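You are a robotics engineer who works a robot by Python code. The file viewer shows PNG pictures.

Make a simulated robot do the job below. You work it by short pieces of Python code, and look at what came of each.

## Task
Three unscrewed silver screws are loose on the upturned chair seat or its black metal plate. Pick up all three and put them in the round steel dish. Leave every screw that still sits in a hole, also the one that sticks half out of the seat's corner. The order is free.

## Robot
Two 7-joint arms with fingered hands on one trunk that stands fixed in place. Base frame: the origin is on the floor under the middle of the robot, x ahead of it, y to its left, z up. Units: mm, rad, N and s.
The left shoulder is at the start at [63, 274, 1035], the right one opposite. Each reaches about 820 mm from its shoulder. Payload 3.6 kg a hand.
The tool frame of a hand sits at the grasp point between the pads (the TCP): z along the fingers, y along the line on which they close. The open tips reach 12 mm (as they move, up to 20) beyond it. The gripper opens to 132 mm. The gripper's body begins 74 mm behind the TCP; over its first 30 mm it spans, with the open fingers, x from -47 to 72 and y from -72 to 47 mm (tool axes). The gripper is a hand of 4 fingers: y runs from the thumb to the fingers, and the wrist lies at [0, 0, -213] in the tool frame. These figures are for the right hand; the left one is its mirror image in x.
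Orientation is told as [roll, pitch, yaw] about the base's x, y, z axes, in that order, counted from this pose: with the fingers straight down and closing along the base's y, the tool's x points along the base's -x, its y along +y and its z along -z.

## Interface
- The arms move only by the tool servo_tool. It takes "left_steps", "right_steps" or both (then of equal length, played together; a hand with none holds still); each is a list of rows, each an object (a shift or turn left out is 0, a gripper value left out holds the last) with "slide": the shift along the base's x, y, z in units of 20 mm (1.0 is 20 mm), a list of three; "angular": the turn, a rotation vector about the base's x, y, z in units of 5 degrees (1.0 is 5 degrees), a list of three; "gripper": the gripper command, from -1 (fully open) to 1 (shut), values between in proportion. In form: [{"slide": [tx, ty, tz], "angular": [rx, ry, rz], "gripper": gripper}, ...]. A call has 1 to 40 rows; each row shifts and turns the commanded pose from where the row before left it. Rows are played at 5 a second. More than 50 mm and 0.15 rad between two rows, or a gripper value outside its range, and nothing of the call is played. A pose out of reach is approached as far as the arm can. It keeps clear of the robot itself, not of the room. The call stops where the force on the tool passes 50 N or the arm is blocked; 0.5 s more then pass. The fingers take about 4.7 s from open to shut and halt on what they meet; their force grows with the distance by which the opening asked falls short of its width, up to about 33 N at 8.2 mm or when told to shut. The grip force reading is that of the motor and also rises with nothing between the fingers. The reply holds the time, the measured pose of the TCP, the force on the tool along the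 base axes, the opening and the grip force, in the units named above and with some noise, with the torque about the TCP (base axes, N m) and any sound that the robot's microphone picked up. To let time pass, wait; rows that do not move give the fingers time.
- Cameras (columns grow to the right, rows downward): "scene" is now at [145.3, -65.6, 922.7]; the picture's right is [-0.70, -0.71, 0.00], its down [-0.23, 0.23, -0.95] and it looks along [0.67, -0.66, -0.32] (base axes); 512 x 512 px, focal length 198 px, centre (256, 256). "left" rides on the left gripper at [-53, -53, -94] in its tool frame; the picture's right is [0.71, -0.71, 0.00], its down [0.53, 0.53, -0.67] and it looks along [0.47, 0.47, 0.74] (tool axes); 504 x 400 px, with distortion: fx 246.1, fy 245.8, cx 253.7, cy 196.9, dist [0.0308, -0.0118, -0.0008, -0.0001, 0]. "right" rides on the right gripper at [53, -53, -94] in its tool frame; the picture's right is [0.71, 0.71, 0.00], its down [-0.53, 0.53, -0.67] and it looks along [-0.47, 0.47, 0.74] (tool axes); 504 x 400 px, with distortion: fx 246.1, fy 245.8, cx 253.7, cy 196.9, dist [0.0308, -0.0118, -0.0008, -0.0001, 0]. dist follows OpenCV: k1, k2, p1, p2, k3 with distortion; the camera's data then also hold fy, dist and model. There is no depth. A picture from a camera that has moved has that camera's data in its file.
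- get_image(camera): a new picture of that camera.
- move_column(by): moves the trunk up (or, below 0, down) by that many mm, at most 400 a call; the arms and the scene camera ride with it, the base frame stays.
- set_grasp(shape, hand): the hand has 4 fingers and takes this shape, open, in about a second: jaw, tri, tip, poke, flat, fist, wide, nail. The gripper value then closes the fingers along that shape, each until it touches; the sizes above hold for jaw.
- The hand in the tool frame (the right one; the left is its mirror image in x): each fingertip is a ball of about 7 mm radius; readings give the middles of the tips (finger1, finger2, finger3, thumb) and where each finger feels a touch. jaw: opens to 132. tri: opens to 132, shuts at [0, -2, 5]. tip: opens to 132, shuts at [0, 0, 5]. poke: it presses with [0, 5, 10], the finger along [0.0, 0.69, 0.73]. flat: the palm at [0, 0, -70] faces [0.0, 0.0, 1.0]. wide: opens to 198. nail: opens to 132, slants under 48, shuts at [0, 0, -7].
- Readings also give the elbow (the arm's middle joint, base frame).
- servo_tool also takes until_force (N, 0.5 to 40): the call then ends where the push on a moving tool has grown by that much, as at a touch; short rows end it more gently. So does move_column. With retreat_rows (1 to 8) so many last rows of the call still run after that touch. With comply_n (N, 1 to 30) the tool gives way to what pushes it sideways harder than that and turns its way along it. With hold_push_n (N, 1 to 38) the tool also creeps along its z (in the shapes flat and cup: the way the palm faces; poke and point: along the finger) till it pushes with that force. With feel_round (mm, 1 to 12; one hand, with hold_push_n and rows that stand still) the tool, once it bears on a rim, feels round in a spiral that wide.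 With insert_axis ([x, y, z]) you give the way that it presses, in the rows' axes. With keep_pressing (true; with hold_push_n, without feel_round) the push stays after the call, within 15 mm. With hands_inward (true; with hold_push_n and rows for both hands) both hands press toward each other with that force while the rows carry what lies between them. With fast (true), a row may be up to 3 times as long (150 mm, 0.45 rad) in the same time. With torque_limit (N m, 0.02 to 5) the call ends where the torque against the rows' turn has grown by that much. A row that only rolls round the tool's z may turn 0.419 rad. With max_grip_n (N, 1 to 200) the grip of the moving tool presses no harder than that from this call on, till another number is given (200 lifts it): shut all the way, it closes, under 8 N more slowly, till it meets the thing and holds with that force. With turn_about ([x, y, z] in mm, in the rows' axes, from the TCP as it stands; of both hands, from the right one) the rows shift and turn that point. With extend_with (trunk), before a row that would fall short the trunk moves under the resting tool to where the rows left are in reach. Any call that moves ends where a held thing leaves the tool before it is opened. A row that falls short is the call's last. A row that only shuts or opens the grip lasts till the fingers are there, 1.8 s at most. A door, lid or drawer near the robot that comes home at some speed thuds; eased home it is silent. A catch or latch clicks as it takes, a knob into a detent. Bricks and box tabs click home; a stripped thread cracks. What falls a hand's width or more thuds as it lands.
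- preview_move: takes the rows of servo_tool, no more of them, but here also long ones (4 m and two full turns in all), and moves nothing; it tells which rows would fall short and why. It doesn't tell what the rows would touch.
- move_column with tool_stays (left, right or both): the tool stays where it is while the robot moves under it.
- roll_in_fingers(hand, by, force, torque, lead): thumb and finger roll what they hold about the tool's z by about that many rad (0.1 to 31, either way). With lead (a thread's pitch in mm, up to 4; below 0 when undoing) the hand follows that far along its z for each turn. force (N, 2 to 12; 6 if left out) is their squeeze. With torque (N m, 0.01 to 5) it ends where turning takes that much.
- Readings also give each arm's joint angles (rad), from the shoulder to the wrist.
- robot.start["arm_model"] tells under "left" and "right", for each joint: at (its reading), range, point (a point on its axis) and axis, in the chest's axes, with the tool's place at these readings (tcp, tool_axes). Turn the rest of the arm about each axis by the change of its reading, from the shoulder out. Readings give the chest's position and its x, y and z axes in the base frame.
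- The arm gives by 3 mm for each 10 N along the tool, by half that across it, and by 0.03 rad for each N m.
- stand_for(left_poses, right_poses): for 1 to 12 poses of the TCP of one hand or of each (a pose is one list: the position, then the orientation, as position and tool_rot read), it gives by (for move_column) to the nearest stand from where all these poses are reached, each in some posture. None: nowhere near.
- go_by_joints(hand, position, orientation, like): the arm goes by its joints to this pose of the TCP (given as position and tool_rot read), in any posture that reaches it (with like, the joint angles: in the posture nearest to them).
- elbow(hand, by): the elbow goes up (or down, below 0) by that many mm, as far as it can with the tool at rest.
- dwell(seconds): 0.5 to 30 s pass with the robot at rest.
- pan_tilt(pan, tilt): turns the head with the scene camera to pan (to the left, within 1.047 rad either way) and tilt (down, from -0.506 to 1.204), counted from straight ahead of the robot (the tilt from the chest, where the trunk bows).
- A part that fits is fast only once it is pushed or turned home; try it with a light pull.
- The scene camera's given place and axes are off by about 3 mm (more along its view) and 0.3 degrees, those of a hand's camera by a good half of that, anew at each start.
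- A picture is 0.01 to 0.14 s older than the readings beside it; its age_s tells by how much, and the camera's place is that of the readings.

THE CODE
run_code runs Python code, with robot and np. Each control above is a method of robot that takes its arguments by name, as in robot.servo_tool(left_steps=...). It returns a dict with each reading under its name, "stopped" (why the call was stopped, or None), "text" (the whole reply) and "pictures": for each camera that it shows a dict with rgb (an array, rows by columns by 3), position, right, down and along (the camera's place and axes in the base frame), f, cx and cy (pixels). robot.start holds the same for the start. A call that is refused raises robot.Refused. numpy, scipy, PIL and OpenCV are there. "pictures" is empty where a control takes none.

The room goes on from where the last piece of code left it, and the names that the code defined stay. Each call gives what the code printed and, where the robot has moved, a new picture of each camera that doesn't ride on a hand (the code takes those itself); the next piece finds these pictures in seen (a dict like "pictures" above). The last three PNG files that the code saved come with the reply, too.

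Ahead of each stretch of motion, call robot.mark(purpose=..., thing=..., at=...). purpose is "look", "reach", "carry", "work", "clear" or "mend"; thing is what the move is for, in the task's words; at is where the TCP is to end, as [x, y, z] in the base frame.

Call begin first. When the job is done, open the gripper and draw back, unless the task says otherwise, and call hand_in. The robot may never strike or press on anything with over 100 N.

Request:
begin()

```text
The code runs in /workdir/runs/start0.
time_s: 0.0
left_position: [418.2, -23.3, 972.4]
left_tool_rot: [-0.001, 0.0, -0.001]
left_contact_force: [0.2, -0.4, -0.5]
left_wrist_torque: [-0.02, 0.03, 0.03]
left_finger_gap: 131.8
left_finger_force: 0.1
left_shape: jaw
left_fingertips: [[-72.7, -0.7, 4.0], [-0.2, 73.0, 5.9], [72.7, 0.1, 4.7], [0.4, -73.1, 5.2]]
left_joint angles: [1.997, 0.464, -1.227, 1.456, -1.232, 1.689, -0.119]
left_elbow: [356.4, 256.4, 1142.8]
right_position: [261.5, -404.9, 967.3]
right_tool_rot: [0.001, 0.0, 0.0]
right_contact_force: [-1.4, 0.2, 0.7]
right_wrist_torque: [0.01, -0.04, -0.03]
right_finger_gap: 131.9
right_finger_force: 0.1
right_shape: jaw
right_fingertips: [[71.9, 0.2, 5.3], [-0.5, 72.4, 5.2], [-71.6, 0.2, 4.3], [0.0, -72.0, 4.7]]
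right_joint angles: [0.901, 2.314, -0.508, 2.334, 2.283, -1.449, -1.059]
right_elbow: [-2.2, -527.4, 1197.9]
trunk travel left (down, up): [-287.0, 388.0]
chest position: [22.7, 0.2, 1009.6]
chest axes: [[0.9944, -0.0002, -0.1057], [0.0002, 1.0, 0.0001], [0.1057, -0.0001, 0.9944]]
head pan, tilt: [-0.778, 0.33]
at 0 s; pictures: scene
```

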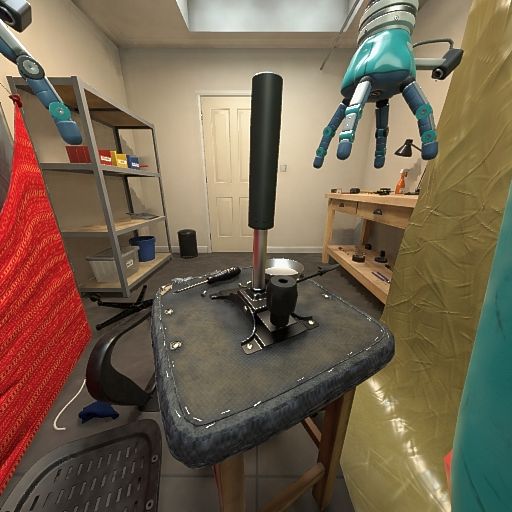

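```python
from PIL import Image
import cv2, json
print(robot.start.keys())
print(robot.start['arm_model'])
P={}
for c in ['scene','left','right']:
    r=robot.get_image(camera=c)
    p=r['pictures'][c]; P[c]=p
    print(c,{k:v for k,v in p.items() if k!='rgb'})
def save(p,name,box=None,s=2):
    im=Image.fromarray(p['rgb'] if isinstance(p,dict) else p)
    if box: im=im.crop(box)
    im=im.resize((int(im.width*s),int(im.height*s)),Image.LANCZOS)
    im.save(name)
save(P['scene'],'s.png',(140,230,400,450),4)
save(P['left'],'l.png'); save(P['right'],'r.png')
```

```text
dict_keys(['stopped', 'text', 'time_s', 'left_position', 'left_tool_rot', 'left_contact_force', 'left_wrist_torque', 'left_finger_gap', 'left_finger_force', 'left_shape', 'left_fingertips', 'left_joint angles', 'left_elbow', 'right_position', 'right_tool_rot', 'right_contact_force', 'right_wrist_torque', 'right_finger_gap', 'right_finger_force', 'right_shape', 'right_fingertips', 'right_joint angles', 'right_elbow', 'trunk travel left (down, up)', 'chest position', 'chest axes', 'head pan, tilt', 'pictures', 'arm_model'])
{'left': {'at': [1.99735, 0.46478, -1.22697, 1.45491, -1.2315, 1.6893, -0.11921], 'range': [[-1.15192, 2.96706], [-0.40143, 2.56563], [-2.56563, 2.56563], [0.03491, 2.51327], [-2.86234, 2.86234], [-2.00713, 2.00713], [-3.00197, 3.00197]], 'point': [[19.1, 214.6, 1.4], [37.4, 274.3, 28.6], [121.4, 277.7, 69.7], [317.5, 256.5, 167.9], [353.2, 170.0, 192.3], [373.7, -23.1, 217.8], [379.5, -23.1, 163.1]], 'axis': [[0.0002, -0.9554, -0.2955], [-0.4144, -0.269, 0.8694], [-0.8977, -0.0362, -0.439], [0.4405, -0.0712, -0.8949], [-0.105, 0.9859, -0.1301], [0.9874, 0.1189, 0.1048], [-0.1055, 0.0001, 0.9944]], 'slides': [False, False, False, False, False, False, False], 'tcp': [396.2, -23.1, 6.1], 'tool_axes':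 [[-0.9944, 0.0, -0.1055], [0.0, 1.0, -0.0001], [0.1055, -0.0001, -0.9944]]}, 'right': {'at': [0.90111, 2.31378, -0.50789, 2.33351, 2.28324, -1.4481, -1.05872], 'range': [[-1.15192, 2.96706], [-0.40143, 2.56563], [-2.56563, 2.56563], [0.03491, 2.51327], [-2.86234, 2.86234], [-2.00713, 2.00713], [-3.00197, 3.00197]], 'point': [[19.1, -214.5, 1.4], [34.9, -280.3, 8.7], [3.4, -353.7, 57.5], [-44.3, -527.3, 184.6], [47.0, -500.6, 202.0], [218.0, -405.4, 196.1], [223.9, -405.4, 141.4]], 'axis': [[-0.0002, -0.9553, 0.2956], [-0.6202, -0.2317, -0.7494], [-0.3364, -0.7845, 0.521], [-0.3176, 0.6153, 0.7215], [0.8734, 0.4861, -0.0302], [0.4871, -0.8718, 0.0518], [0.1057, -0.0001, -0.9944]], 'slides': [False, False, False, False, False, False, False], 'tcp': [240.5, -405.4, -15.6], 'tool_axes': [[-0.9944, 0.0003, -0.1057], [0.0003, 1.0, 0.0], [0.1057, -0.0001, -0.9944]]}}
scene {'position': array([145.3, -65.6, 922.7]), 'right': array([-7.022e-01, -7.120e-01,  5.000e-04]), 'down': array([-0.2317,  0.2279, -0.9457]), 'along': array([ 0.6732, -0.6642, -0.3249]), 'f': 197.6, 'cx': 256.0, 'cy': 256.0, 'age_s': 0.035}
left {'position': array([ 471.1,  -75.8, 1066.4]), 'right': array([-0.7074, -0.7068,  0.0009]), 'down': array([-0.5242,  0.5256,  0.67  ]), 'along': array([-0.4741,  0.4736, -0.7424]), 'f': 246.1, 'cx': 253.7, 'cy': 196.9, 'fy': 245.8, 'dist': array([ 0.0308, -0.0118, -0.0008, -0.0001,  0.    ]), 'model': 'radial', 'age_s': 0.03}
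right {'position': array([ 208.9, -458.9, 1060.8]), 'right': array([-0.7063,  0.7079,  0.001 ]), 'down': array([0.5272, 0.5251, 0.668 ]), 'along': array([ 0.4723,  0.4724, -0.7441]), 'f': 246.1, 'cx': 253.7, 'cy': 196.9, 'fy': 245.8, 'dist': array([ 0.0308, -0.0118, -0.0008, -0.0001,  0.    ]), 'model': 'radial', 'age_s': 0.029}
at 0 s; pictures: s.png, l.png, r.png
```

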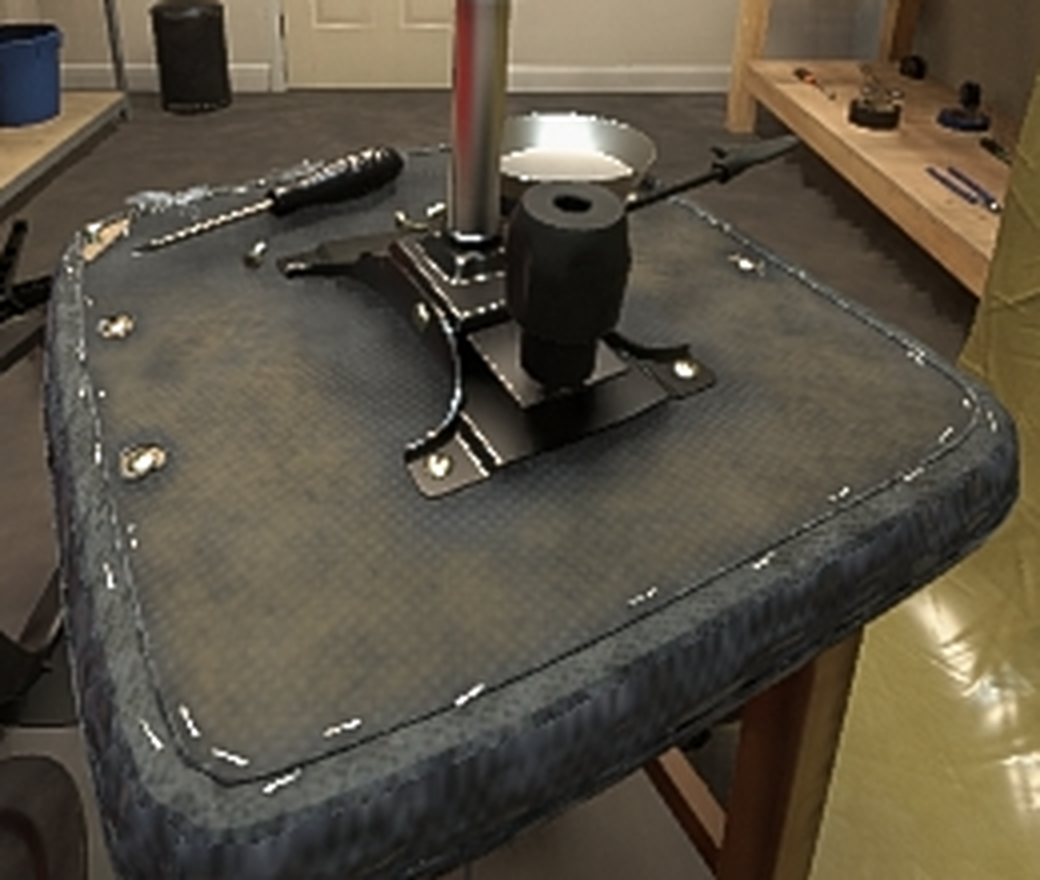

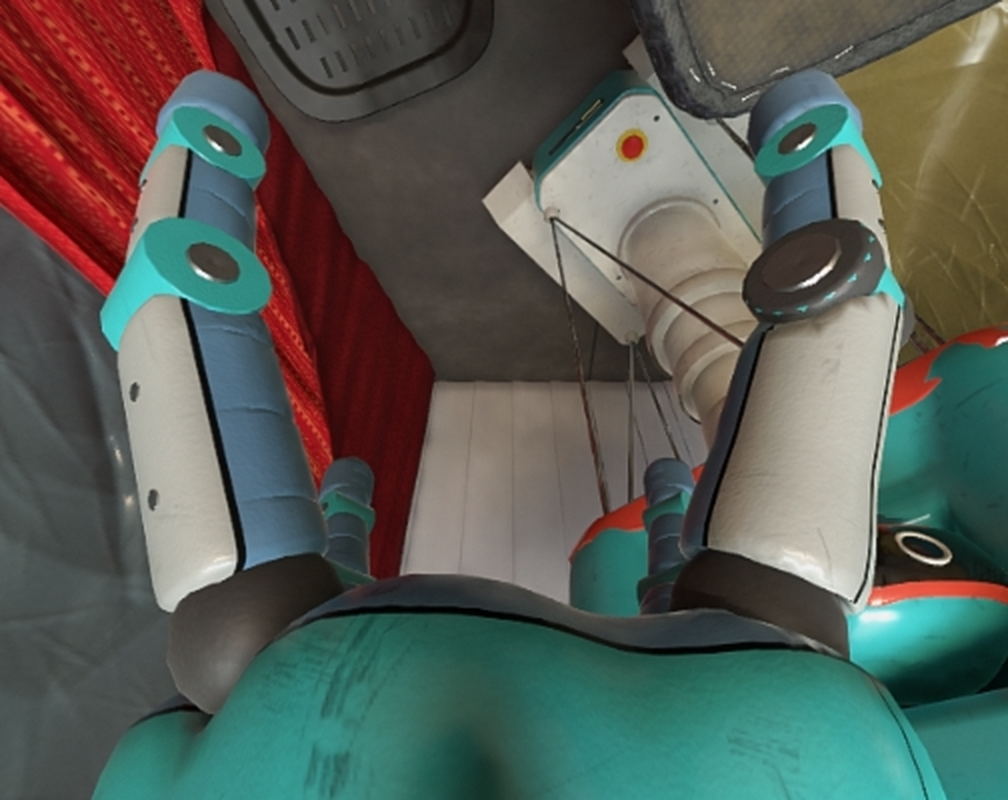

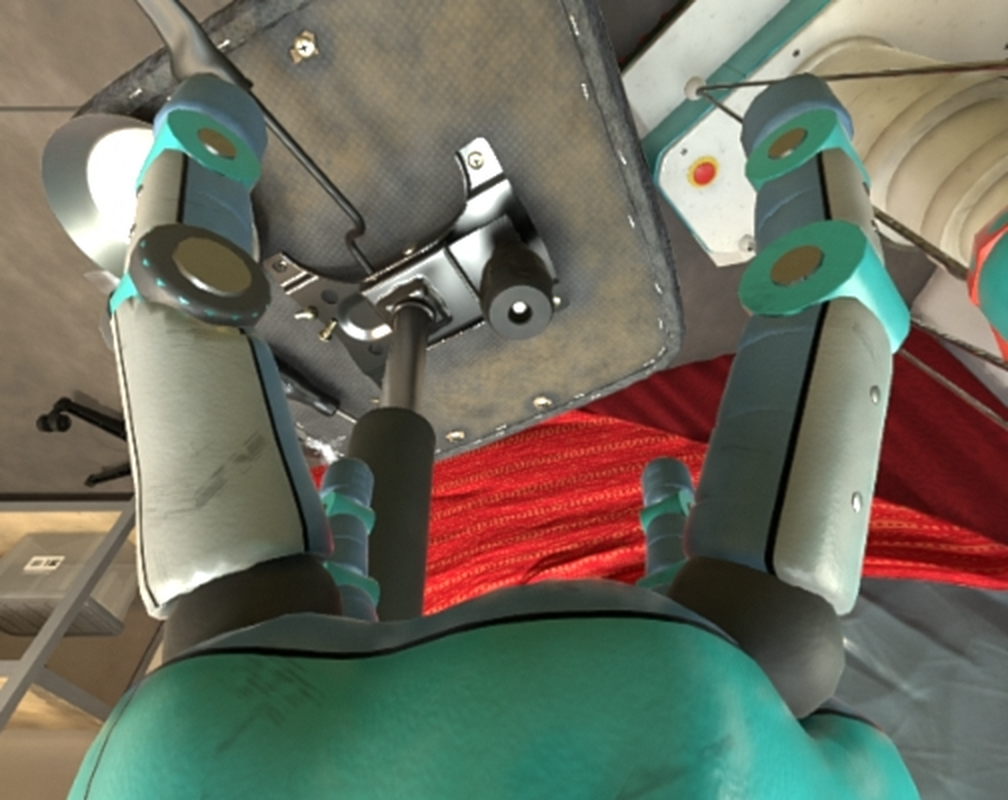

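```python
def grab(c,n=6):
    ims=[]
    for i in range(n):
        p=robot.get_image(camera=c)['pictures'][c]
        ims.append(p['rgb'].astype(np.float32))
    p=dict(p); p['rgb']=np.clip(np.mean(ims,0),0,255).astype(np.uint8)
    return p
def ray(p,u,v):
    K=np.array([[p['f'],0,p['cx']],[0,p.get('fy',p['f']),p['cy']],[0,0,1]])
    d=np.array(p.get('dist',np.zeros(5)),float)
    x,y=cv2.undistortPoints(np.array([[[u,v]]],float),K,d)[0,0]
    r=x*np.array(p['right'])+y*np.array(p['down'])+np.array(p['along'])
    return np.array(p['position'],float), r/np.linalg.norm(r)
def proj(p,X):
    X=np.atleast_2d(np.array(X,float))-np.array(p['position'])
    C=np.stack([X@p['right'],X@p['down'],X@p['along']],1)
    K=np.array([[p['f'],0,p['cx']],[0,p.get('fy',p['f']),p['cy']],[0,0,1]])
    d=np.array(p.get('dist',np.zeros(5)),float)
    return cv2.projectPoints(C,np.zeros(3),np.zeros(3),K,d)[0][:,0]
def tri(*obs):
    A=np.zeros((3,3));b=np.zeros(3);R=[]
    for p,u,v in obs:
        o,d=ray(p,u,v);M=np.eye(3)-np.outer(d,d);A+=M;b+=M@o;R.append((o,M))
    X=np.linalg.solve(A,b)
    return X.round(1),[round(float(np.linalg.norm(M@(X-o))),1) for o,M in R]
def onz(p,u,v,z):
    o,d=ray(p,u,v); return (o+d*(z-o[2])/d[2]).round(1)
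from PIL import ImageDraw
def zoom(p,name,box,s,step=10,pts=None,gamma=1.0):
    a=p['rgb']
    if gamma!=1: a=(255*(a/255.)**gamma).astype(np.uint8)
    im=Image.fromarray(a).crop(box)
    im=im.resize((int(im.width*s),int(im.height*s)),Image.BICUBIC)
    d=ImageDraw.Draw(im)
    for u in range((box[0]//step+1)*step,box[2],step):
        x=(u-box[0]+.5)*s; d.line([x,0,x,8],fill='yellow'); d.text((x+2,8),str(u),fill='yellow')
    for v in range((box[1]//step+1)*step,box[3],step):
        y=(v-box[1]+.5)*s; d.line([0,y,8,y],fill='yellow'); d.text((10,y-5),str(v),fill='yellow')
    if pts is not None:
        for u,v in pts:
            x=(u-box[0]+.5)*s;y=(v-box[1]+.5)*s
            d.ellipse([x-3,y-3,x+3,y+3],outline='red')
    im.save(name)
S0=grab('scene');R0=grab('right');L0=grab('left')
zoom(S0,'s.png',(150,245,280,345),8,gamma=.8)
zoom(R0,'r.png',(120,100,230,210),9,gamma=.8)
zoom(S0,'s2.png',(230,245,360,365),8,gamma=.8)
```

```text
at 0 s; pictures: s.png, r.png, s2.png
```

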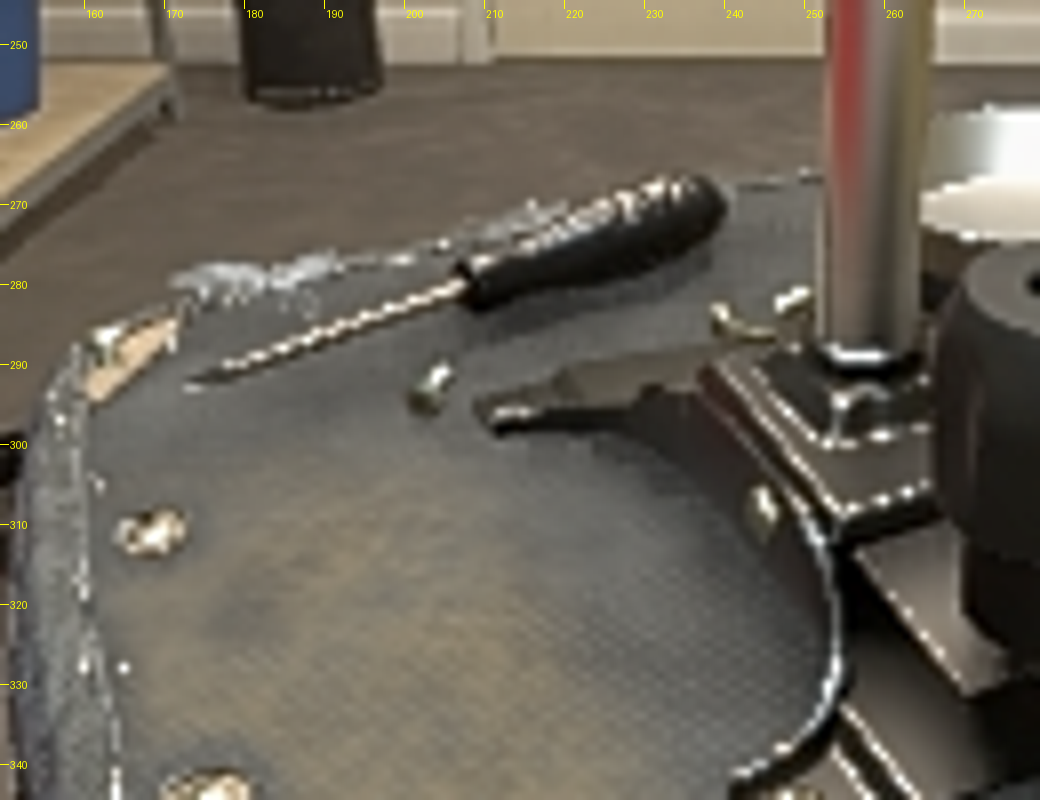

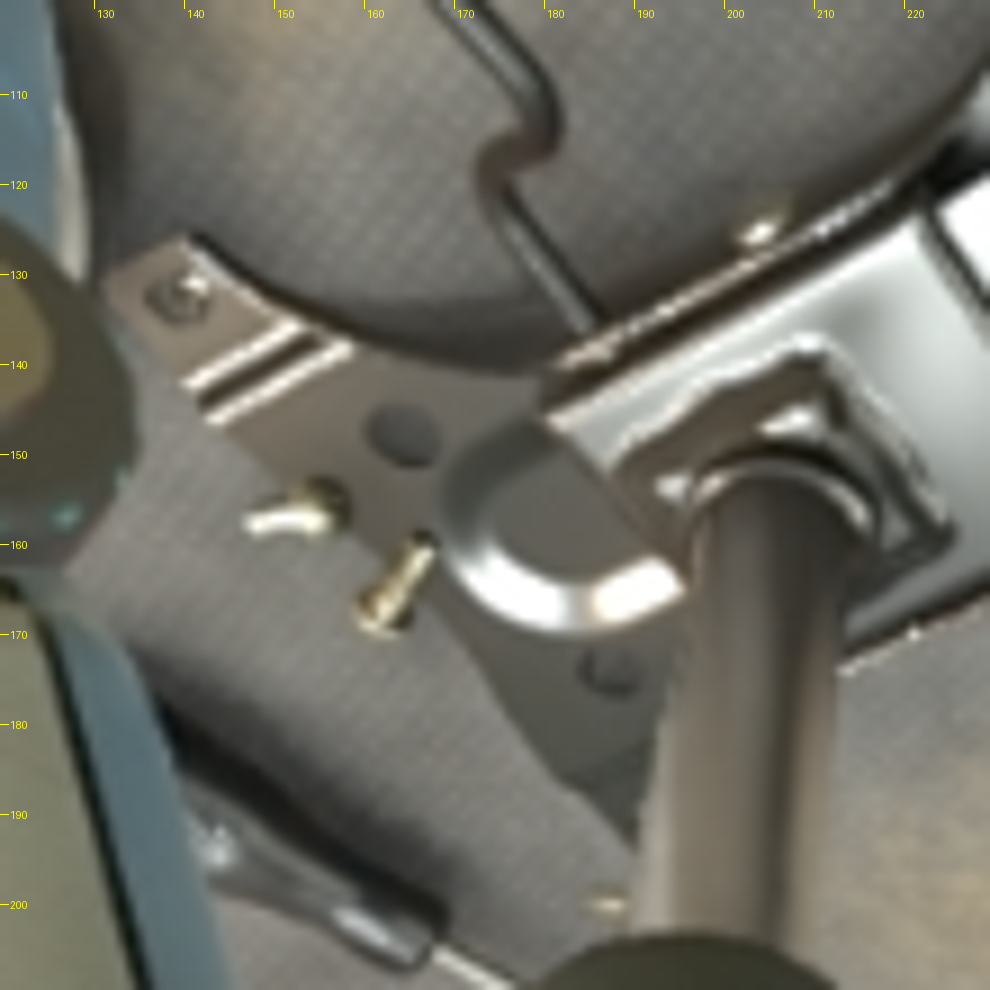

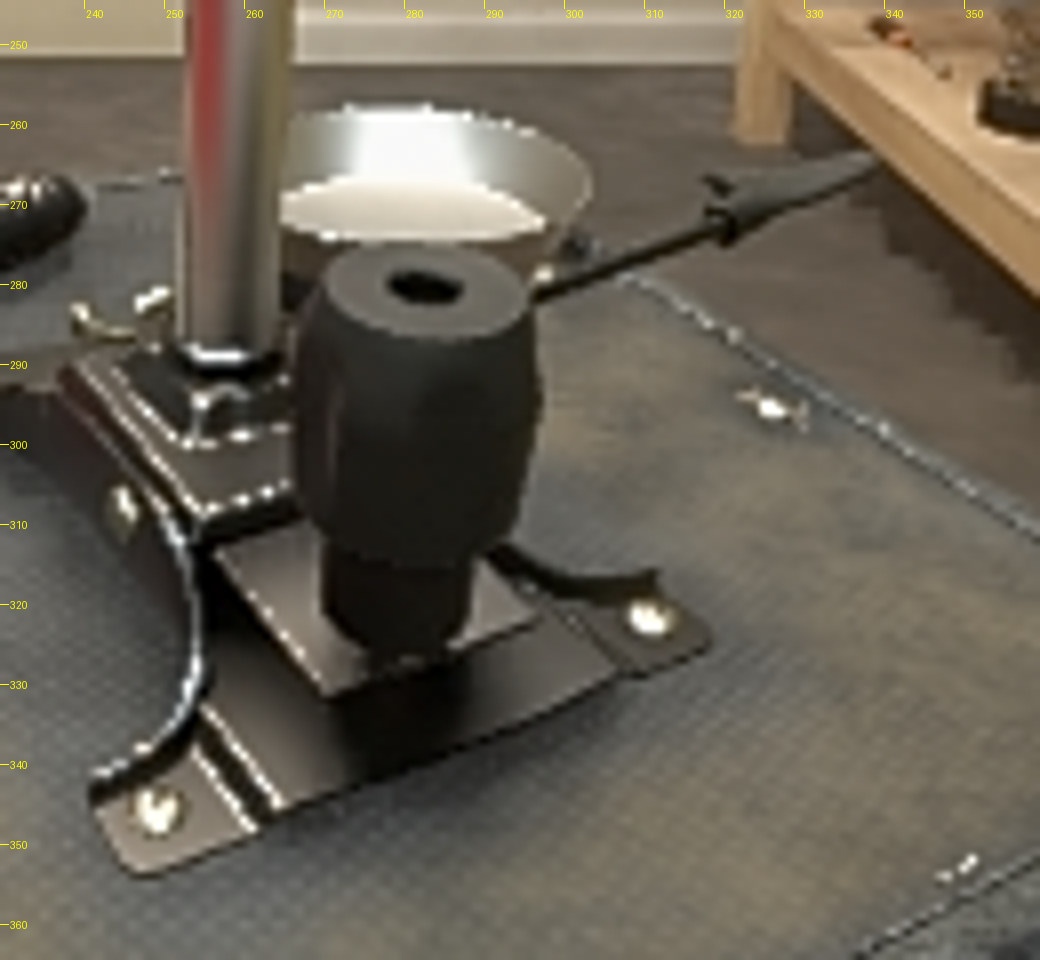

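```python
print('plate screw near right',tri((S0,310.5,321.7),(R0,237.5,79.5)))
print('seat screw right',tri((S0,325.5,295.3),(R0,152,23)))
print('knob top',tri((S0,282.5,280.3),(R0,259.5,154)))
print('left screw a',tri((S0,175.5,345),(R0,270.5,200.5)))
print('left screw b',tri((S0,168.3,311),(R0,227.5,218)))
print('screw B head',tri((S0,239.5,284.3),(R0,162,167.5)))
print('screw B tip',tri((S0,246,286),(R0,167,160)))
print('screw A',tri((S0,248,281.8),(R0,150,157.3)))
print('screw C',tri((S0,204.5,291.5),(R0,187,200)))
print('col base',tri((S0,258,288),(R0,206,157)))
print('col sleeve bottom',tri((S0,261,227),(R0,196.5,220)))
zoom(R0,'r.png',(0,0,250,250),4,step=20,gamma=.8)
zoom(S0,'s.png',(200,50,340,300),4,gamma=.8)
```

```text
plate screw near right (array([ 311.7, -391.3,  657.4]), [0.6, 0.6])
seat screw right (array([ 342.2, -519.3,  654.9]), [1.4, 1.4])
knob top (array([ 335.5, -322. ,  767.4]), [2.5, 2.5])
left screw a (array([ 450.9, -163.6,  652.2]), [1.6, 1.6])
left screw b (array([ 562.1, -195.6,  654.2]), [1.9, 1.9])
screw B head (array([ 535.3, -386.9,  663.4]), [2.1, 2.1])
screw B tip (array([ 511.1, -389.9,  666.1]), [2.0, 2.0])
screw A (array([ 530.6, -415.2,  663.2]), [2.0, 2.0])
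screw C (array([ 578.8, -299.9,  657.2]), [2.0, 2.0])
col base (array([ 429. , -353.7,  705.2]), [1.5, 1.5])
col sleeve bottom (array([ 419.6, -349.1,  849.8]), [1.2, 1.2])
at 0 s; pictures: r.png, s.png
```

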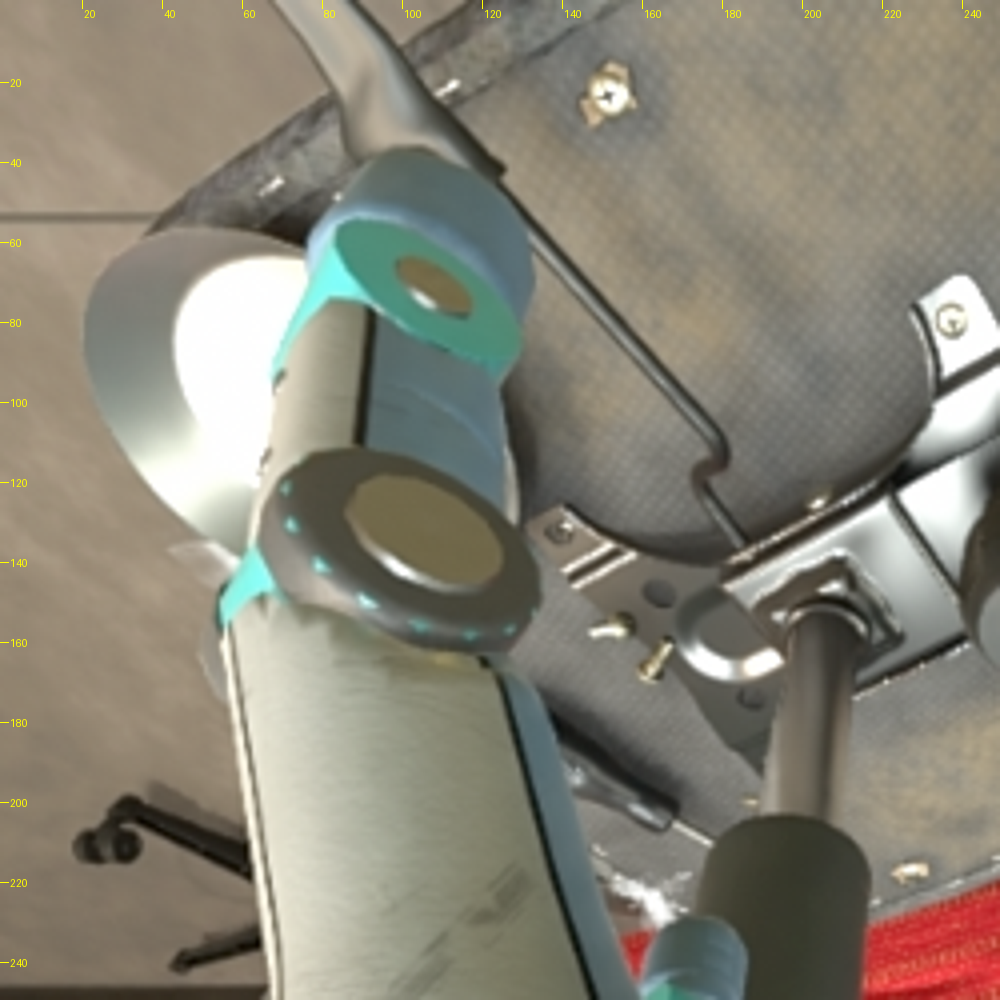

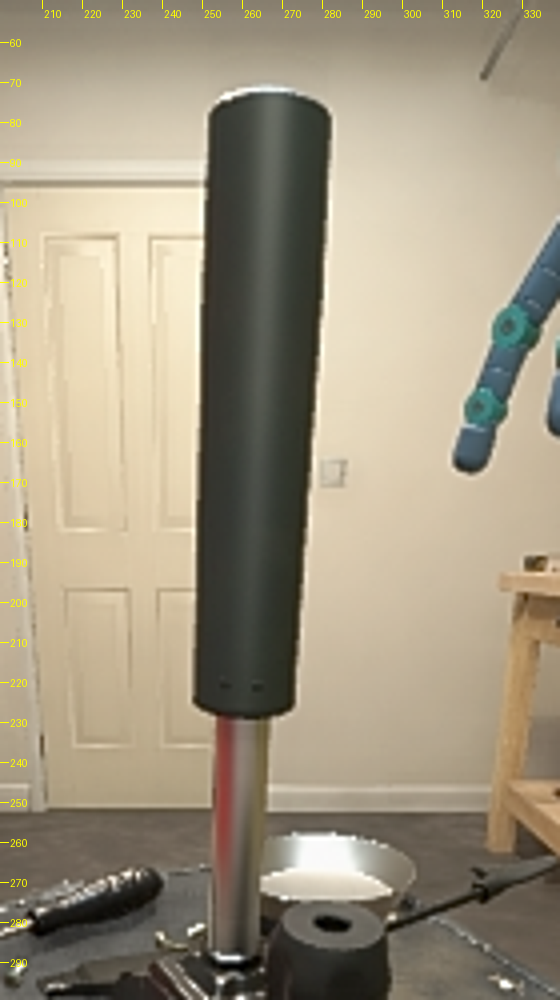

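```python
from scipy.optimize import least_squares
from scipy.spatial.transform import Rotation as Rot
# column axis from two planes
def plane(p,a,b):
    o,d1=ray(p,*a);_,d2=ray(p,*b);n=np.cross(d1,d2);n/=np.linalg.norm(n);return n,n@o
zoom(R0,'r.png',(150,130,290,320),5,gamma=.7)
n1,c1=plane(S0,(258,285),(266.7,80))
n2,c2=plane(R0,(205,162),(197,260))
for z in (700,850,1000,1100):
    xy=np.linalg.solve(np.array([n1[:2],n2[:2]]),np.array([c1-n1[2]*z,c2-n2[2]*z]));print(z,xy.round(1),proj(S0,[*xy,z]).round(1))
# top-down ortho views
def ortho(p,z,x0=150,x1=800,y0=-750,y1=-50,res=1.5):
    xs=np.arange(x1,x0,-1/res);ys=np.arange(y1,y0,-1/res)
    X,Y=np.meshgrid(xs,ys,indexing='ij')
    pts=np.stack([X.ravel(),Y.ravel(),np.full(X.size,z)],1)-p['position']
    C=np.stack([pts@p['right'],pts@p['down'],pts@p['along']],1)
    x=C[:,0]/C[:,2];y=C[:,1]/C[:,2];k=p.get('dist',np.zeros(5));r2=x*x+y*y
    f=1+k[0]*r2+k[1]*r2*r2
    xd=x*f+2*k[2]*x*y+k[3]*(r2+2*x*x);yd=y*f+k[2]*(r2+2*y*y)+2*k[3]*x*y
    u=xd*p['f']+p['cx'];v=yd*p.get('fy',p['f'])+p['cy']
    u[(C[:,2]<=0)|(r2>3.5)]=-10
    im=cv2.remap(p['rgb'],u.reshape(X.shape).astype(np.float32),v.reshape(X.shape).astype(np.float32),cv2.INTER_CUBIC)
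    im=Image.fromarray(im);d=ImageDraw.Draw(im)
    st=50 if (x1-x0)>250 else 10
    for x in range(int(np.ceil(x0/st)*st),int(x1),st):
        r=(x1-x)*res;d.line([0,r,10,r],fill='yellow');d.text((12,r-5),str(x),fill='yellow')
    for y in range(int(np.ceil(y0/st)*st),int(y1),st):
        c=(y1-y)*res;d.line([c,0,c,10],fill='yellow');d.text((c-10,12),str(y),fill='yellow')
    for x in range(int(np.ceil(x0/st)*st),int(x1),st):
        for y in range(int(np.ceil(y0/st)*st),int(y1),st):
            d.point([((y1-y)*res,(x1-x)*res)],fill='yellow')
    return im
ortho(R0,655).save('o1.png');ortho(S0,655).save('o2.png')
```

```text
700 [ 431.3 -353.6] [[257.8 290.1]]
850 [ 416.6 -345.6] [[260.5 226.8]]
1000 [ 401.8 -337.7] [[264.2 138.9]]
1100 [ 392.  -332.4] [[267.6  58.4]]
at 0 s; pictures: r.png, o1.png, o2.png
```

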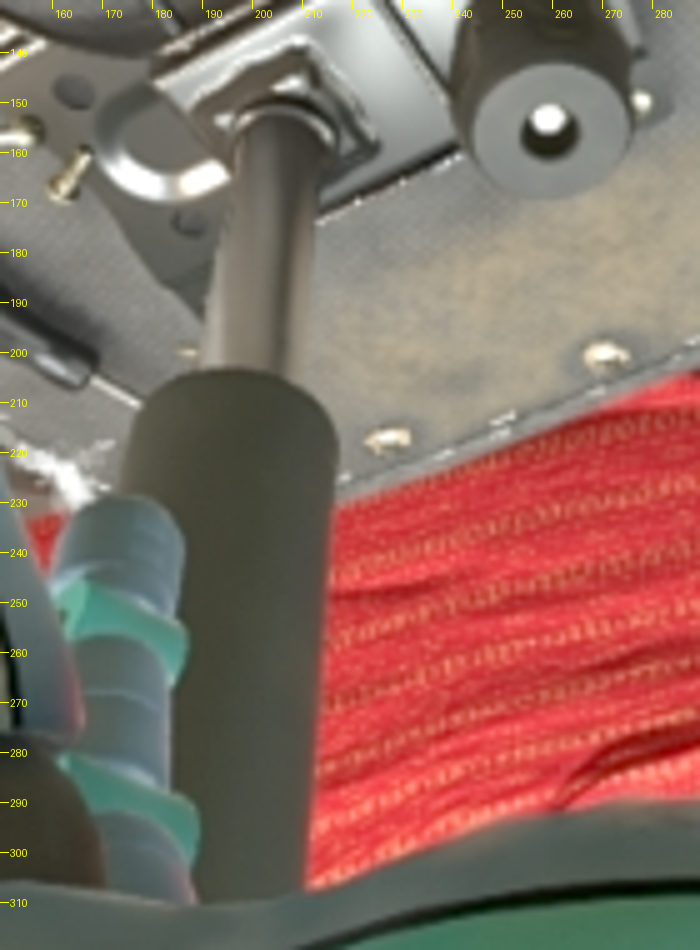

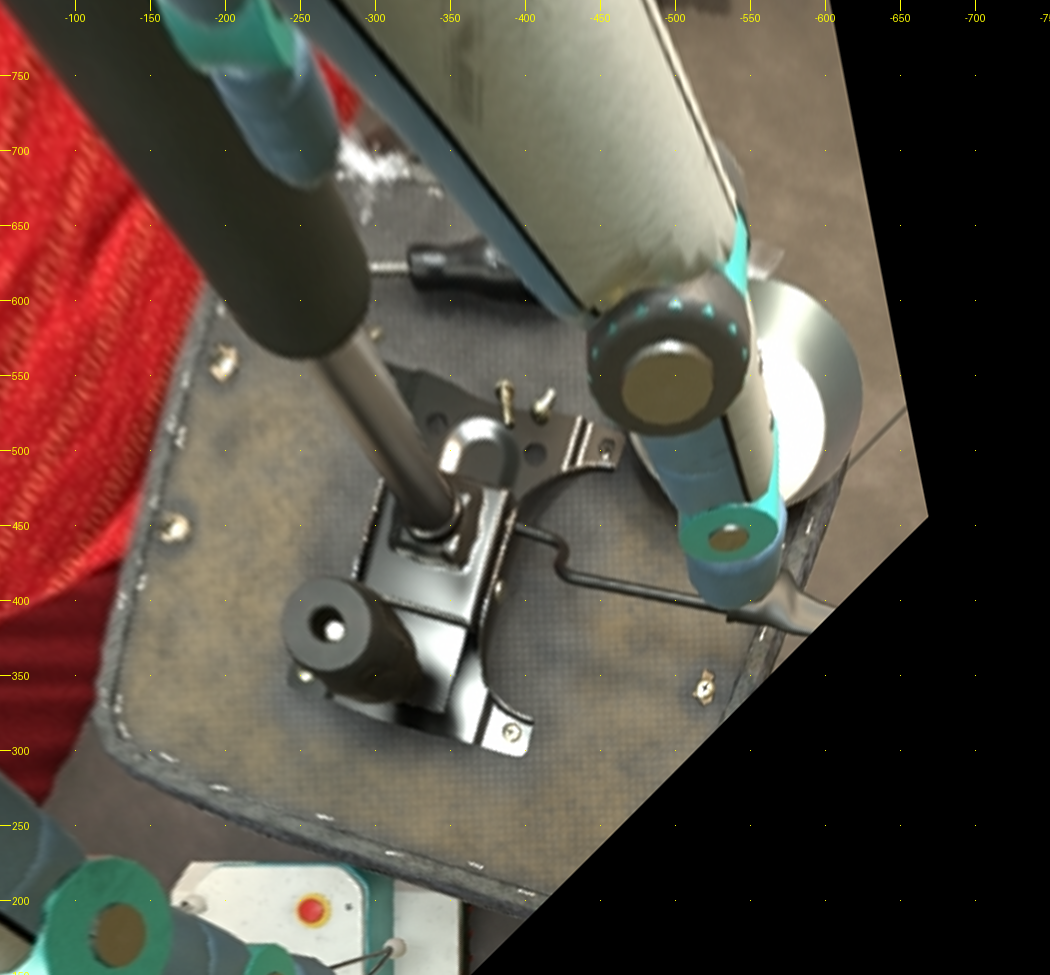

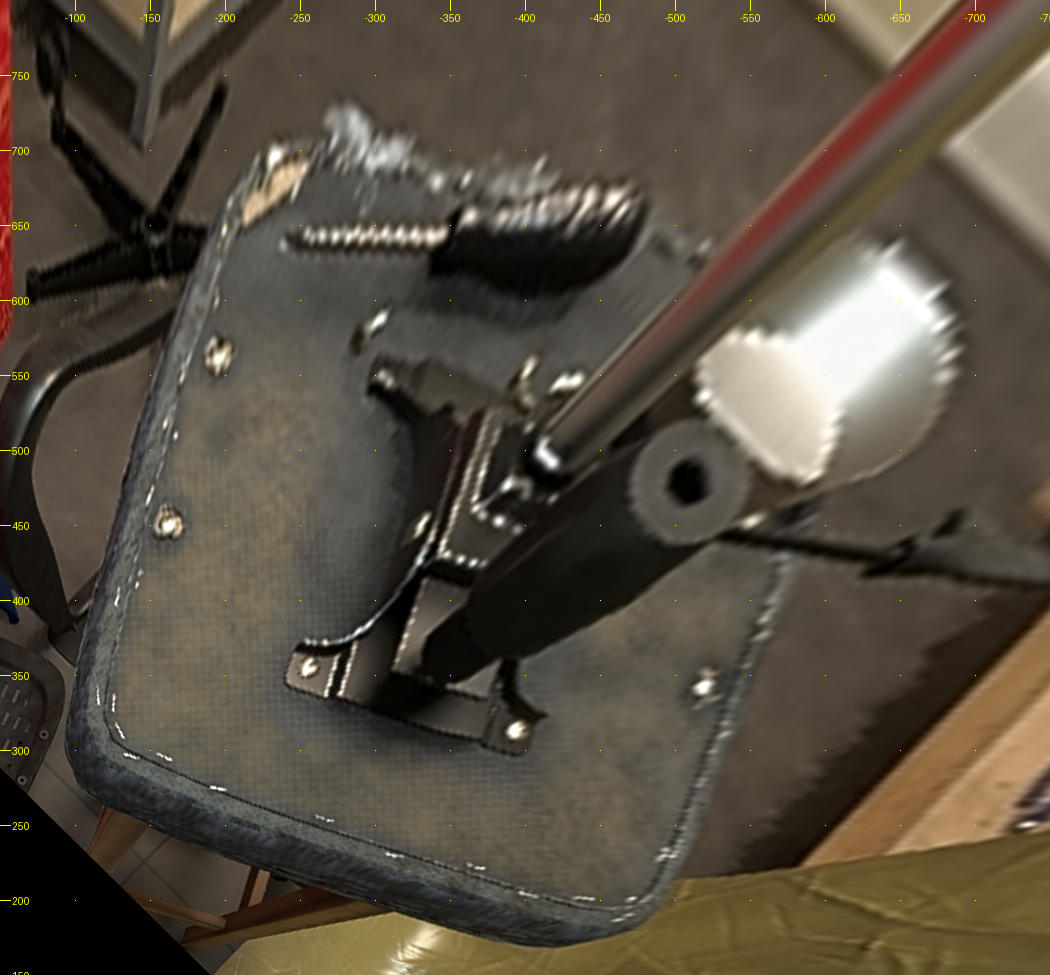

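```python
# dish fit
obsS=[(265.5,259.3),(273,258),(283,258),(293,260),(300,263.5),(303.5,268),(297.5,272.3),(285,274.3),(270,274),(265,272.7)]
obsR=[(20,82),(22,70),(30,60),(45,56),(62,57),(22,97),(30,116),(42,132),(55,142)]
def res(x):
    cx,cy,z,r=x
    o=[np.hypot(*(onz_(S0,u,v,z)[:2]-[cx,cy]))-r for u,v in obsS]
    o=[a/3 for a in o]
    o+=[np.hypot(*(onz_(R0,u,v,z)[:2]-[cx,cy]))-r for u,v in obsR]
    return o
def onz_(p,u,v,z):
    o,d=ray(p,u,v); return (o+d*(z-o[2])/d[2])
f=least_squares(res,[520,-540,690,70]);print('dish',f.x.round(1),np.round(f.fun,1))
print('tarp foot',onz(S0,350,505,0),onz(S0,345,470,0))
print('lever',tri((S0,319,270),(R0,116,48)))
print('driver ferrule',tri((S0,207.5,280.3),(R0,167,205)))
AM=robot.start['arm_model']['right']
q0=np.array(AM['at']);PT=np.array(AM['point']);AX=np.array(AM['axis']);RNG=np.array(AM['range'])
CH=(np.array(robot.start['chest position']),np.array(robot.start['chest axes']).T)
def fk(q,ch=None):
    c,Rc=ch or CH
    R=np.eye(3);t=np.zeros(3);pts=[]
    for i in range(7):
        pts.append(R@PT[i]+t)
        Ri=Rot.from_rotvec(AX[i]/np.linalg.norm(AX[i])*(q[i]-q0[i])).as_matrix()
        t=t+R@(PT[i]-Ri@PT[i]);R=R@Ri
    tcp=R@np.array(AM['tcp'])+t;Rt=R@np.array(AM['tool_axes']).T
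    return c+Rc@tcp,Rc@Rt,np.array([c+Rc@p for p in pts])
print([a.round(2) for a in fk(q0)])
print(np.linalg.norm(np.diff(PT,axis=0),axis=1))
R00=np.diag([-1.,1,-1])
def Rtool(rpy): return Rot.from_euler('xyz',rpy).as_matrix()@R00
def rpy(R): return Rot.from_matrix(R@R00.T).as_euler('xyz')
save(S0,'s.png',None,2)
```

```text
dish [ 515.3 -535.9  686.2   77.6] [-1.8 -1.2 -0.6 -0.9 -1.4 -0.3 -1.6 -2.8 -0.9 -0.9 -1.9  0.2  1.9  1.4
  1.6 -2.7 -0.9  2.4  2.2]
tarp foot [ 174.  -501.1    0. ] [ 217.8 -570.5    0. ]
lever (array([ 374.3, -528.4,  715.5]), [0.0, 0.0])
driver ferrule (array([ 608.4, -328. ,  671.2]), [1.3, 1.3])
[array([ 260.12, -405.25,  968.63]), array([[-1.,  0., -0.],
       [ 0.,  1., -0.],
       [ 0.,  0., -1.]]), array([[  41.8 , -214.3 , 1008.95],
       [  58.27, -280.11, 1014.53],
       [  32.09, -353.51, 1066.38],
       [  -1.95, -527.11, 1197.8 ],
       [  90.69, -500.43, 1205.45],
       [ 260.13, -405.26, 1181.52],
       [ 260.21, -405.26, 1126.5 ]])]
[ 68.06298554  93.60154913 220.37844722  96.70232676 195.80308986
  55.01727002]
at 0 s; pictures: s.png
```

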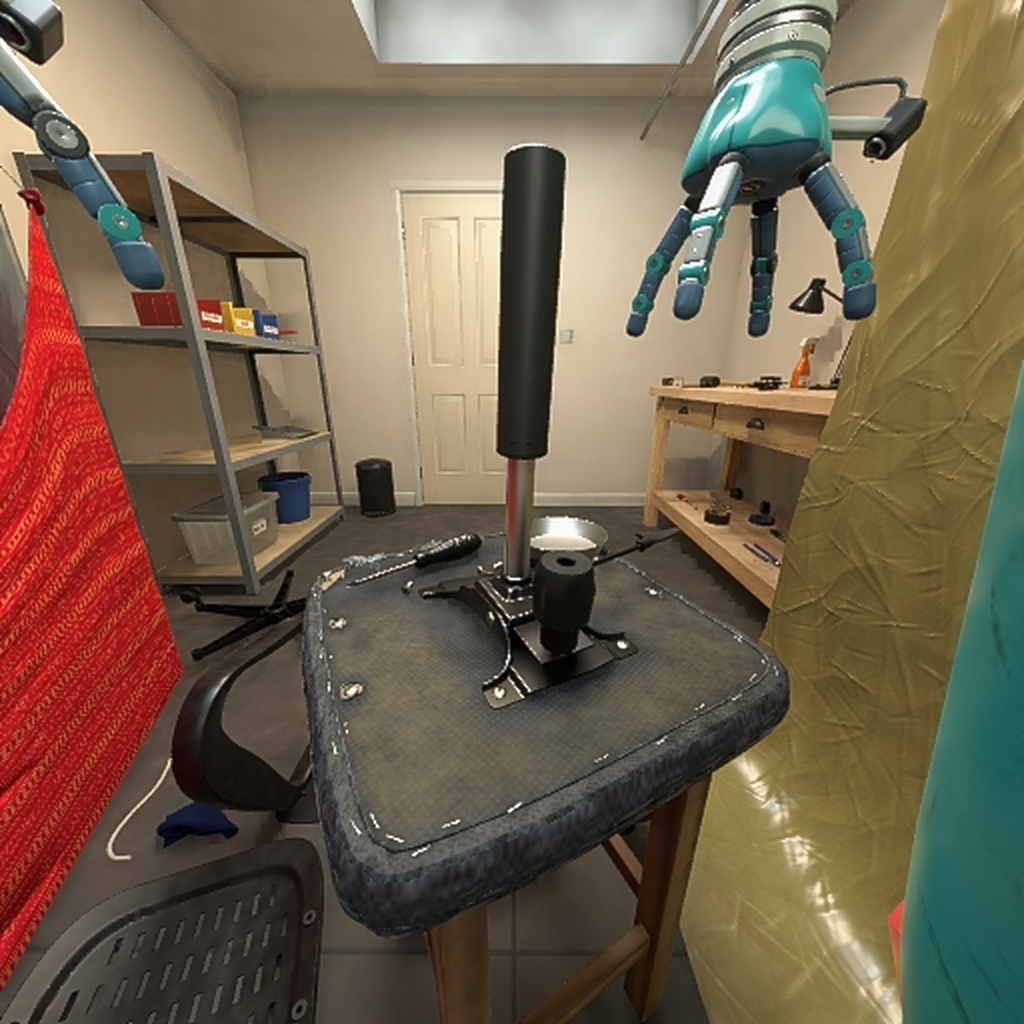

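```python
def sf(pos,ori):
    try:
        r=robot.stand_for(right_poses=[list(map(float,pos))+list(map(float,ori))])
        return r
    except Exception as e: return str(e)
print(sf([532,-387,660],[0,0,0]))
for z in (800,660,500,400):
    for x in (600,640,660,680,700,730,760,800):
        r=sf([x,-280,z],[0,0,0])
        print(z,x,r if isinstance(r,str) else r.get('by'),end=' | ')
    print()
```

```text
{'stopped': None, 'text': 'by: -100.0', 'by': -100.0, 'pictures': {}}
800 600 -100.0 | 800 640 -100.0 | 800 660 None | 800 680 None | 800 700 None | 800 730 None | 800 760 None | 800 800 None | 
660 600 -200.0 | 660 640 -200.0 | 660 660 -200.0 | 660 680 None | 660 700 None | 660 730 None | 660 760 None | 660 800 None | 
500 600 -200.0 | 500 640 -200.0 | 500 660 -200.0 | 500 680 None | 500 700 None | 500 730 None | 500 760 None | 500 800 None | 
400 600 -200.0 | 400 640 -200.0 | 400 660 None | 400 680 None | 400 700 None | 400 730 None | 400 760 None | 400 800 None |
at 0 s; pictures: scene
```

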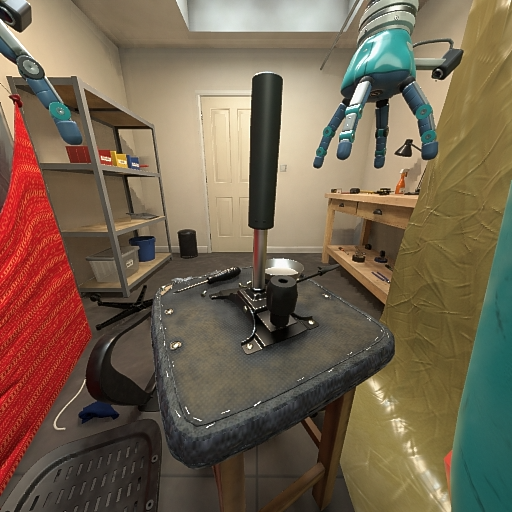

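```python
print(sf([261.5,-404.9,967.3],[0,0,0])['text'], sf([515,-536,760],[0,0,0])['text'], sf([400,-450,700],[0,0,0])['text'])
for yaw in np.radians([-135,-90,-45,0,45,90,135,180]):
    print(round(yaw,2),sf([532,-387,660],[0,0,yaw])['text'],sf([577,-296,657],[0,0,yaw])['text'])
COL0=np.array([431.3,-353.6,700]);COL1=np.array([394,-333.5,1080])
def segd(a,b,c,d,n=40):
    t=np.linspace(0,1,n)[:,None];Pp=a+(b-a)*t
    u=d-c;s=np.clip((Pp-c)@u/(u@u),0,1)[:,None]
    return np.linalg.norm(Pp-(c+u*s),axis=1).min()
COLM=COL0+(COL1-COL0)*150/380
def coldist(a,b): return min(segd(a,b,COL0,COLM)-14,segd(a,b,COLM,COL1)-26)
def elbow_at(W,sw,S):
    d=np.linalg.norm(W-S);u=(W-S)/d;L1,L2=313.4,289.5
    a=(L1**2-L2**2+d*d)/(2*d)
    if a>L1: return None
    h=np.sqrt(L1**2-a*a);up=np.array([0,0,1.])-u*u[2];up/=np.linalg.norm(up);rt=np.cross(u,up)
    return S+a*u+h*(np.cos(sw)*up+np.sin(sw)*rt)
def ik(pos,R,E,qi,ch=None,we=.3):
    def r(q):
        p,Rt,pts=fk(q,ch)
        return np.r_[p-pos,200*Rot.from_matrix(Rt@R.T).as_rotvec(),we*(pts[3]-E)]
    f=least_squares(r,qi);return f.x,np.abs(f.fun).max()
SH=fk(q0)[2][1]
for nm,pos,yaw in (('A',[530,-414,660],-.4),('B',[532,-387,660],0.1),('C',[577,-296,657],-.7),('D',[515,-536,700],0)):
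    pos=np.array(pos,float);W=pos+[0,0,213];qi=q0.copy();print(nm)
    for sw in (45,70,90,110,135,None,20,0,-20,-40,-60):
        if sw is None: qi=q0.copy();continue
        E=elbow_at(W,np.radians(sw),SH)
        qi,e=ik(pos,Rtool([0,0,yaw]),E,qi)
        print(sw,E.round(),qi.round(2),round(e,1),bool(((qi>RNG[:,0])&(qi<RNG[:,1])).all()),round(coldist(E,W)))
```

```text
by: 0.0 by: -100.0 by: 0.0
-2.36 by: -100.0 by: -200.0
-1.57 by: -100.0 by: -200.0
-0.79 by: -100.0 by: -200.0
0.0 by: -100.0 by: -200.0
0.79 by: -100.0 by: -200.0
1.57 by: -100.0 by: -200.0
2.36 by: -100.0 by: -200.0
3.14 by: -100.0 by: -200.0
A
45 [ 306. -468. 1049.] [-1.58  2.79  1.06  1.08  2.13 -0.91 -0.94] 7.4 False 74
70 [ 281. -500.  993.] [-1.88  2.74  1.64  1.08  1.68 -1.13 -0.85] 9.2 False 80
90 [ 263. -505.  940.] [-2.12  2.79  2.11  1.09  1.36 -1.32 -0.86] 9.9 False 79
110 [ 251. -492.  887.] [-2.29  2.91  2.51  1.1   1.07 -1.5  -0.93] 9.7 False 72
135 [ 246. -451.  831.] [-2.39  3.1   2.92  1.11  0.71 -1.67 -1.07] 9.3 False 57
20 [ 332. -415. 1085.] [-1.38  2.94  0.55  1.09  2.67 -0.75 -1.18] 6.7 False 51
0 [ 350. -363. 1094.] [-1.3   3.1   0.22  1.1   3.17 -0.71 -1.45] 7.9 False 14
-20 [ 362. -309. 1085.] [-1.29  3.28 -0.08  1.1   3.66 -0.76 -1.71] 8.8 False -22
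-40 [ 368. -261. 1058.] [-1.33  3.44 -0.38  1.1   4.07 -0.88 -1.9 ] 9.4 False 6
-60 [ 366. -223. 1017.] [-1.42  3.59 -0.68  1.09  4.43 -1.04 -2.  ] 9.6 False 20
B
45 [ 315. -457. 1051.] [-1.56  2.82  1.05  1.11  2.11 -0.9  -1.37] 7.1 False 57
70 [ 290. -490.  994.] [-1.85  2.77  1.62  1.11  1.67 -1.13 -1.28] 9.1 False 63
90 [ 272. -496.  940.] [-2.09  2.82  2.07  1.12  1.36 -1.32 -1.29] 9.8 False 61
110 [ 259. -483.  886.] [-2.26  2.93  2.47  1.13  1.07 -1.5  -1.36] 9.6 False 53
135 [ 251. -442.  829.] [-2.38  3.12  2.88  1.14  0.71 -1.68 -1.5 ] 9.2 False 37
20 [ 338. -401. 1088.] [-1.35  2.98  0.56  1.13  2.65 -0.74 -1.61] 7.0 False 33
0 [ 353. -347. 1097.] [-1.27  3.15  0.23  1.13  3.16 -0.69 -1.89] 7.9 False -5
-20 [ 363. -291. 1088.] [-1.26  3.32 -0.07  1.13  3.66 -0.74 -2.17] 8.6 False -5
-40 [ 366. -242. 1060.] [-1.3   3.5  -0.37  1.13  4.08 -0.87 -2.37] 9.0 False 22
-60 [ 362. -203. 1018.] [-1.39  3.65 -0.68  1.12  4.43 -1.04 -2.47] 9.0 False 34
C
45 [ 353. -385. 1031.] [-1.55  3.09  1.07  0.86  2.19 -0.98 -0.53] 8.3 False -1
70 [ 339. -416.  983.] [-1.75  3.04  1.55  0.86  1.74 -1.15 -0.45] 10.4 False 10
90 [ 326. -424.  939.] [-1.91  3.07  1.94  0.87  1.41 -1.3  -0.45] 11.2 False 8
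110 [ 314. -415.  894.] [-2.05  3.14  2.3   0.88  1.1  -1.44 -0.49] 10.7 False -2
135 [ 302. -383.  847.] [-2.16  3.27  2.71  0.89  0.72 -1.59 -0.6 ] 10.4 False -24
20 [ 363. -336. 1061.] [-1.41  3.21  0.62  0.87  2.7  -0.86 -0.71] 8.8 False -19
0 [ 367. -290. 1069.] [-1.34  3.34  0.29  0.87  3.14 -0.83 -0.9 ] 9.0 False 19
-20 [ 366. -243. 1061.] [-1.32  3.48 -0.03  0.88  3.58 -0.86 -1.1 ] 8.9 False 57
-40 [ 361. -202. 1038.] [-1.35  3.62 -0.35  0.87  3.99 -0.95 -1.25] 8.6 False 82
-60 [ 352. -172. 1004.] [-1.43  3.74 -0.69  0.87  4.35 -1.08 -1.34] 8.4 False 95
D
45 [ 266. -510. 1059.] [ 1.55  1.27 -2.05  1.17  2.1  -0.99 -1.56] 0.7 True 159
70 [ 242. -534. 1008.] [ 1.18  1.3  -1.38  1.17  1.73 -1.22 -1.47] 0.2 True 169
90 [ 230. -537.  961.] [ 0.92  1.22 -0.88  1.17  1.46 -1.41 -1.47] 0.0 True 169
110 [ 226. -525.  914.] [ 0.76  1.08 -0.47  1.16  1.18 -1.61 -1.51] 0.0 True 163
135 [ 233. -492.  864.] [ 0.7   0.86 -0.05  1.15  0.8  -1.81 -1.65] 0.0 True 148
20 [ 297. -469. 1091.] [ 1.79  1.1  -2.61  1.15  2.6  -0.81 -1.79] 1.0 False 131
0 [ 322. -428. 1099.] [ 1.87  0.92 -2.98  1.15  3.11 -0.75 -2.08] 1.4 False 92
-20 [ 344. -385. 1091.] [ 1.87  0.73 -3.3   1.15  3.63 -0.8  -2.37] 1.8 False 46
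-40 [ 360. -346. 1067.] [ 1.82  0.54 -3.59  1.15  4.07 -0.93 -2.58] 1.9 False 9
-60 [ 369. -315. 1030.] [ 1.71  0.39 -3.89  1.16  4.43 -1.12 -2.69] 1.7 False -12
at 0 s; pictures: scene
```

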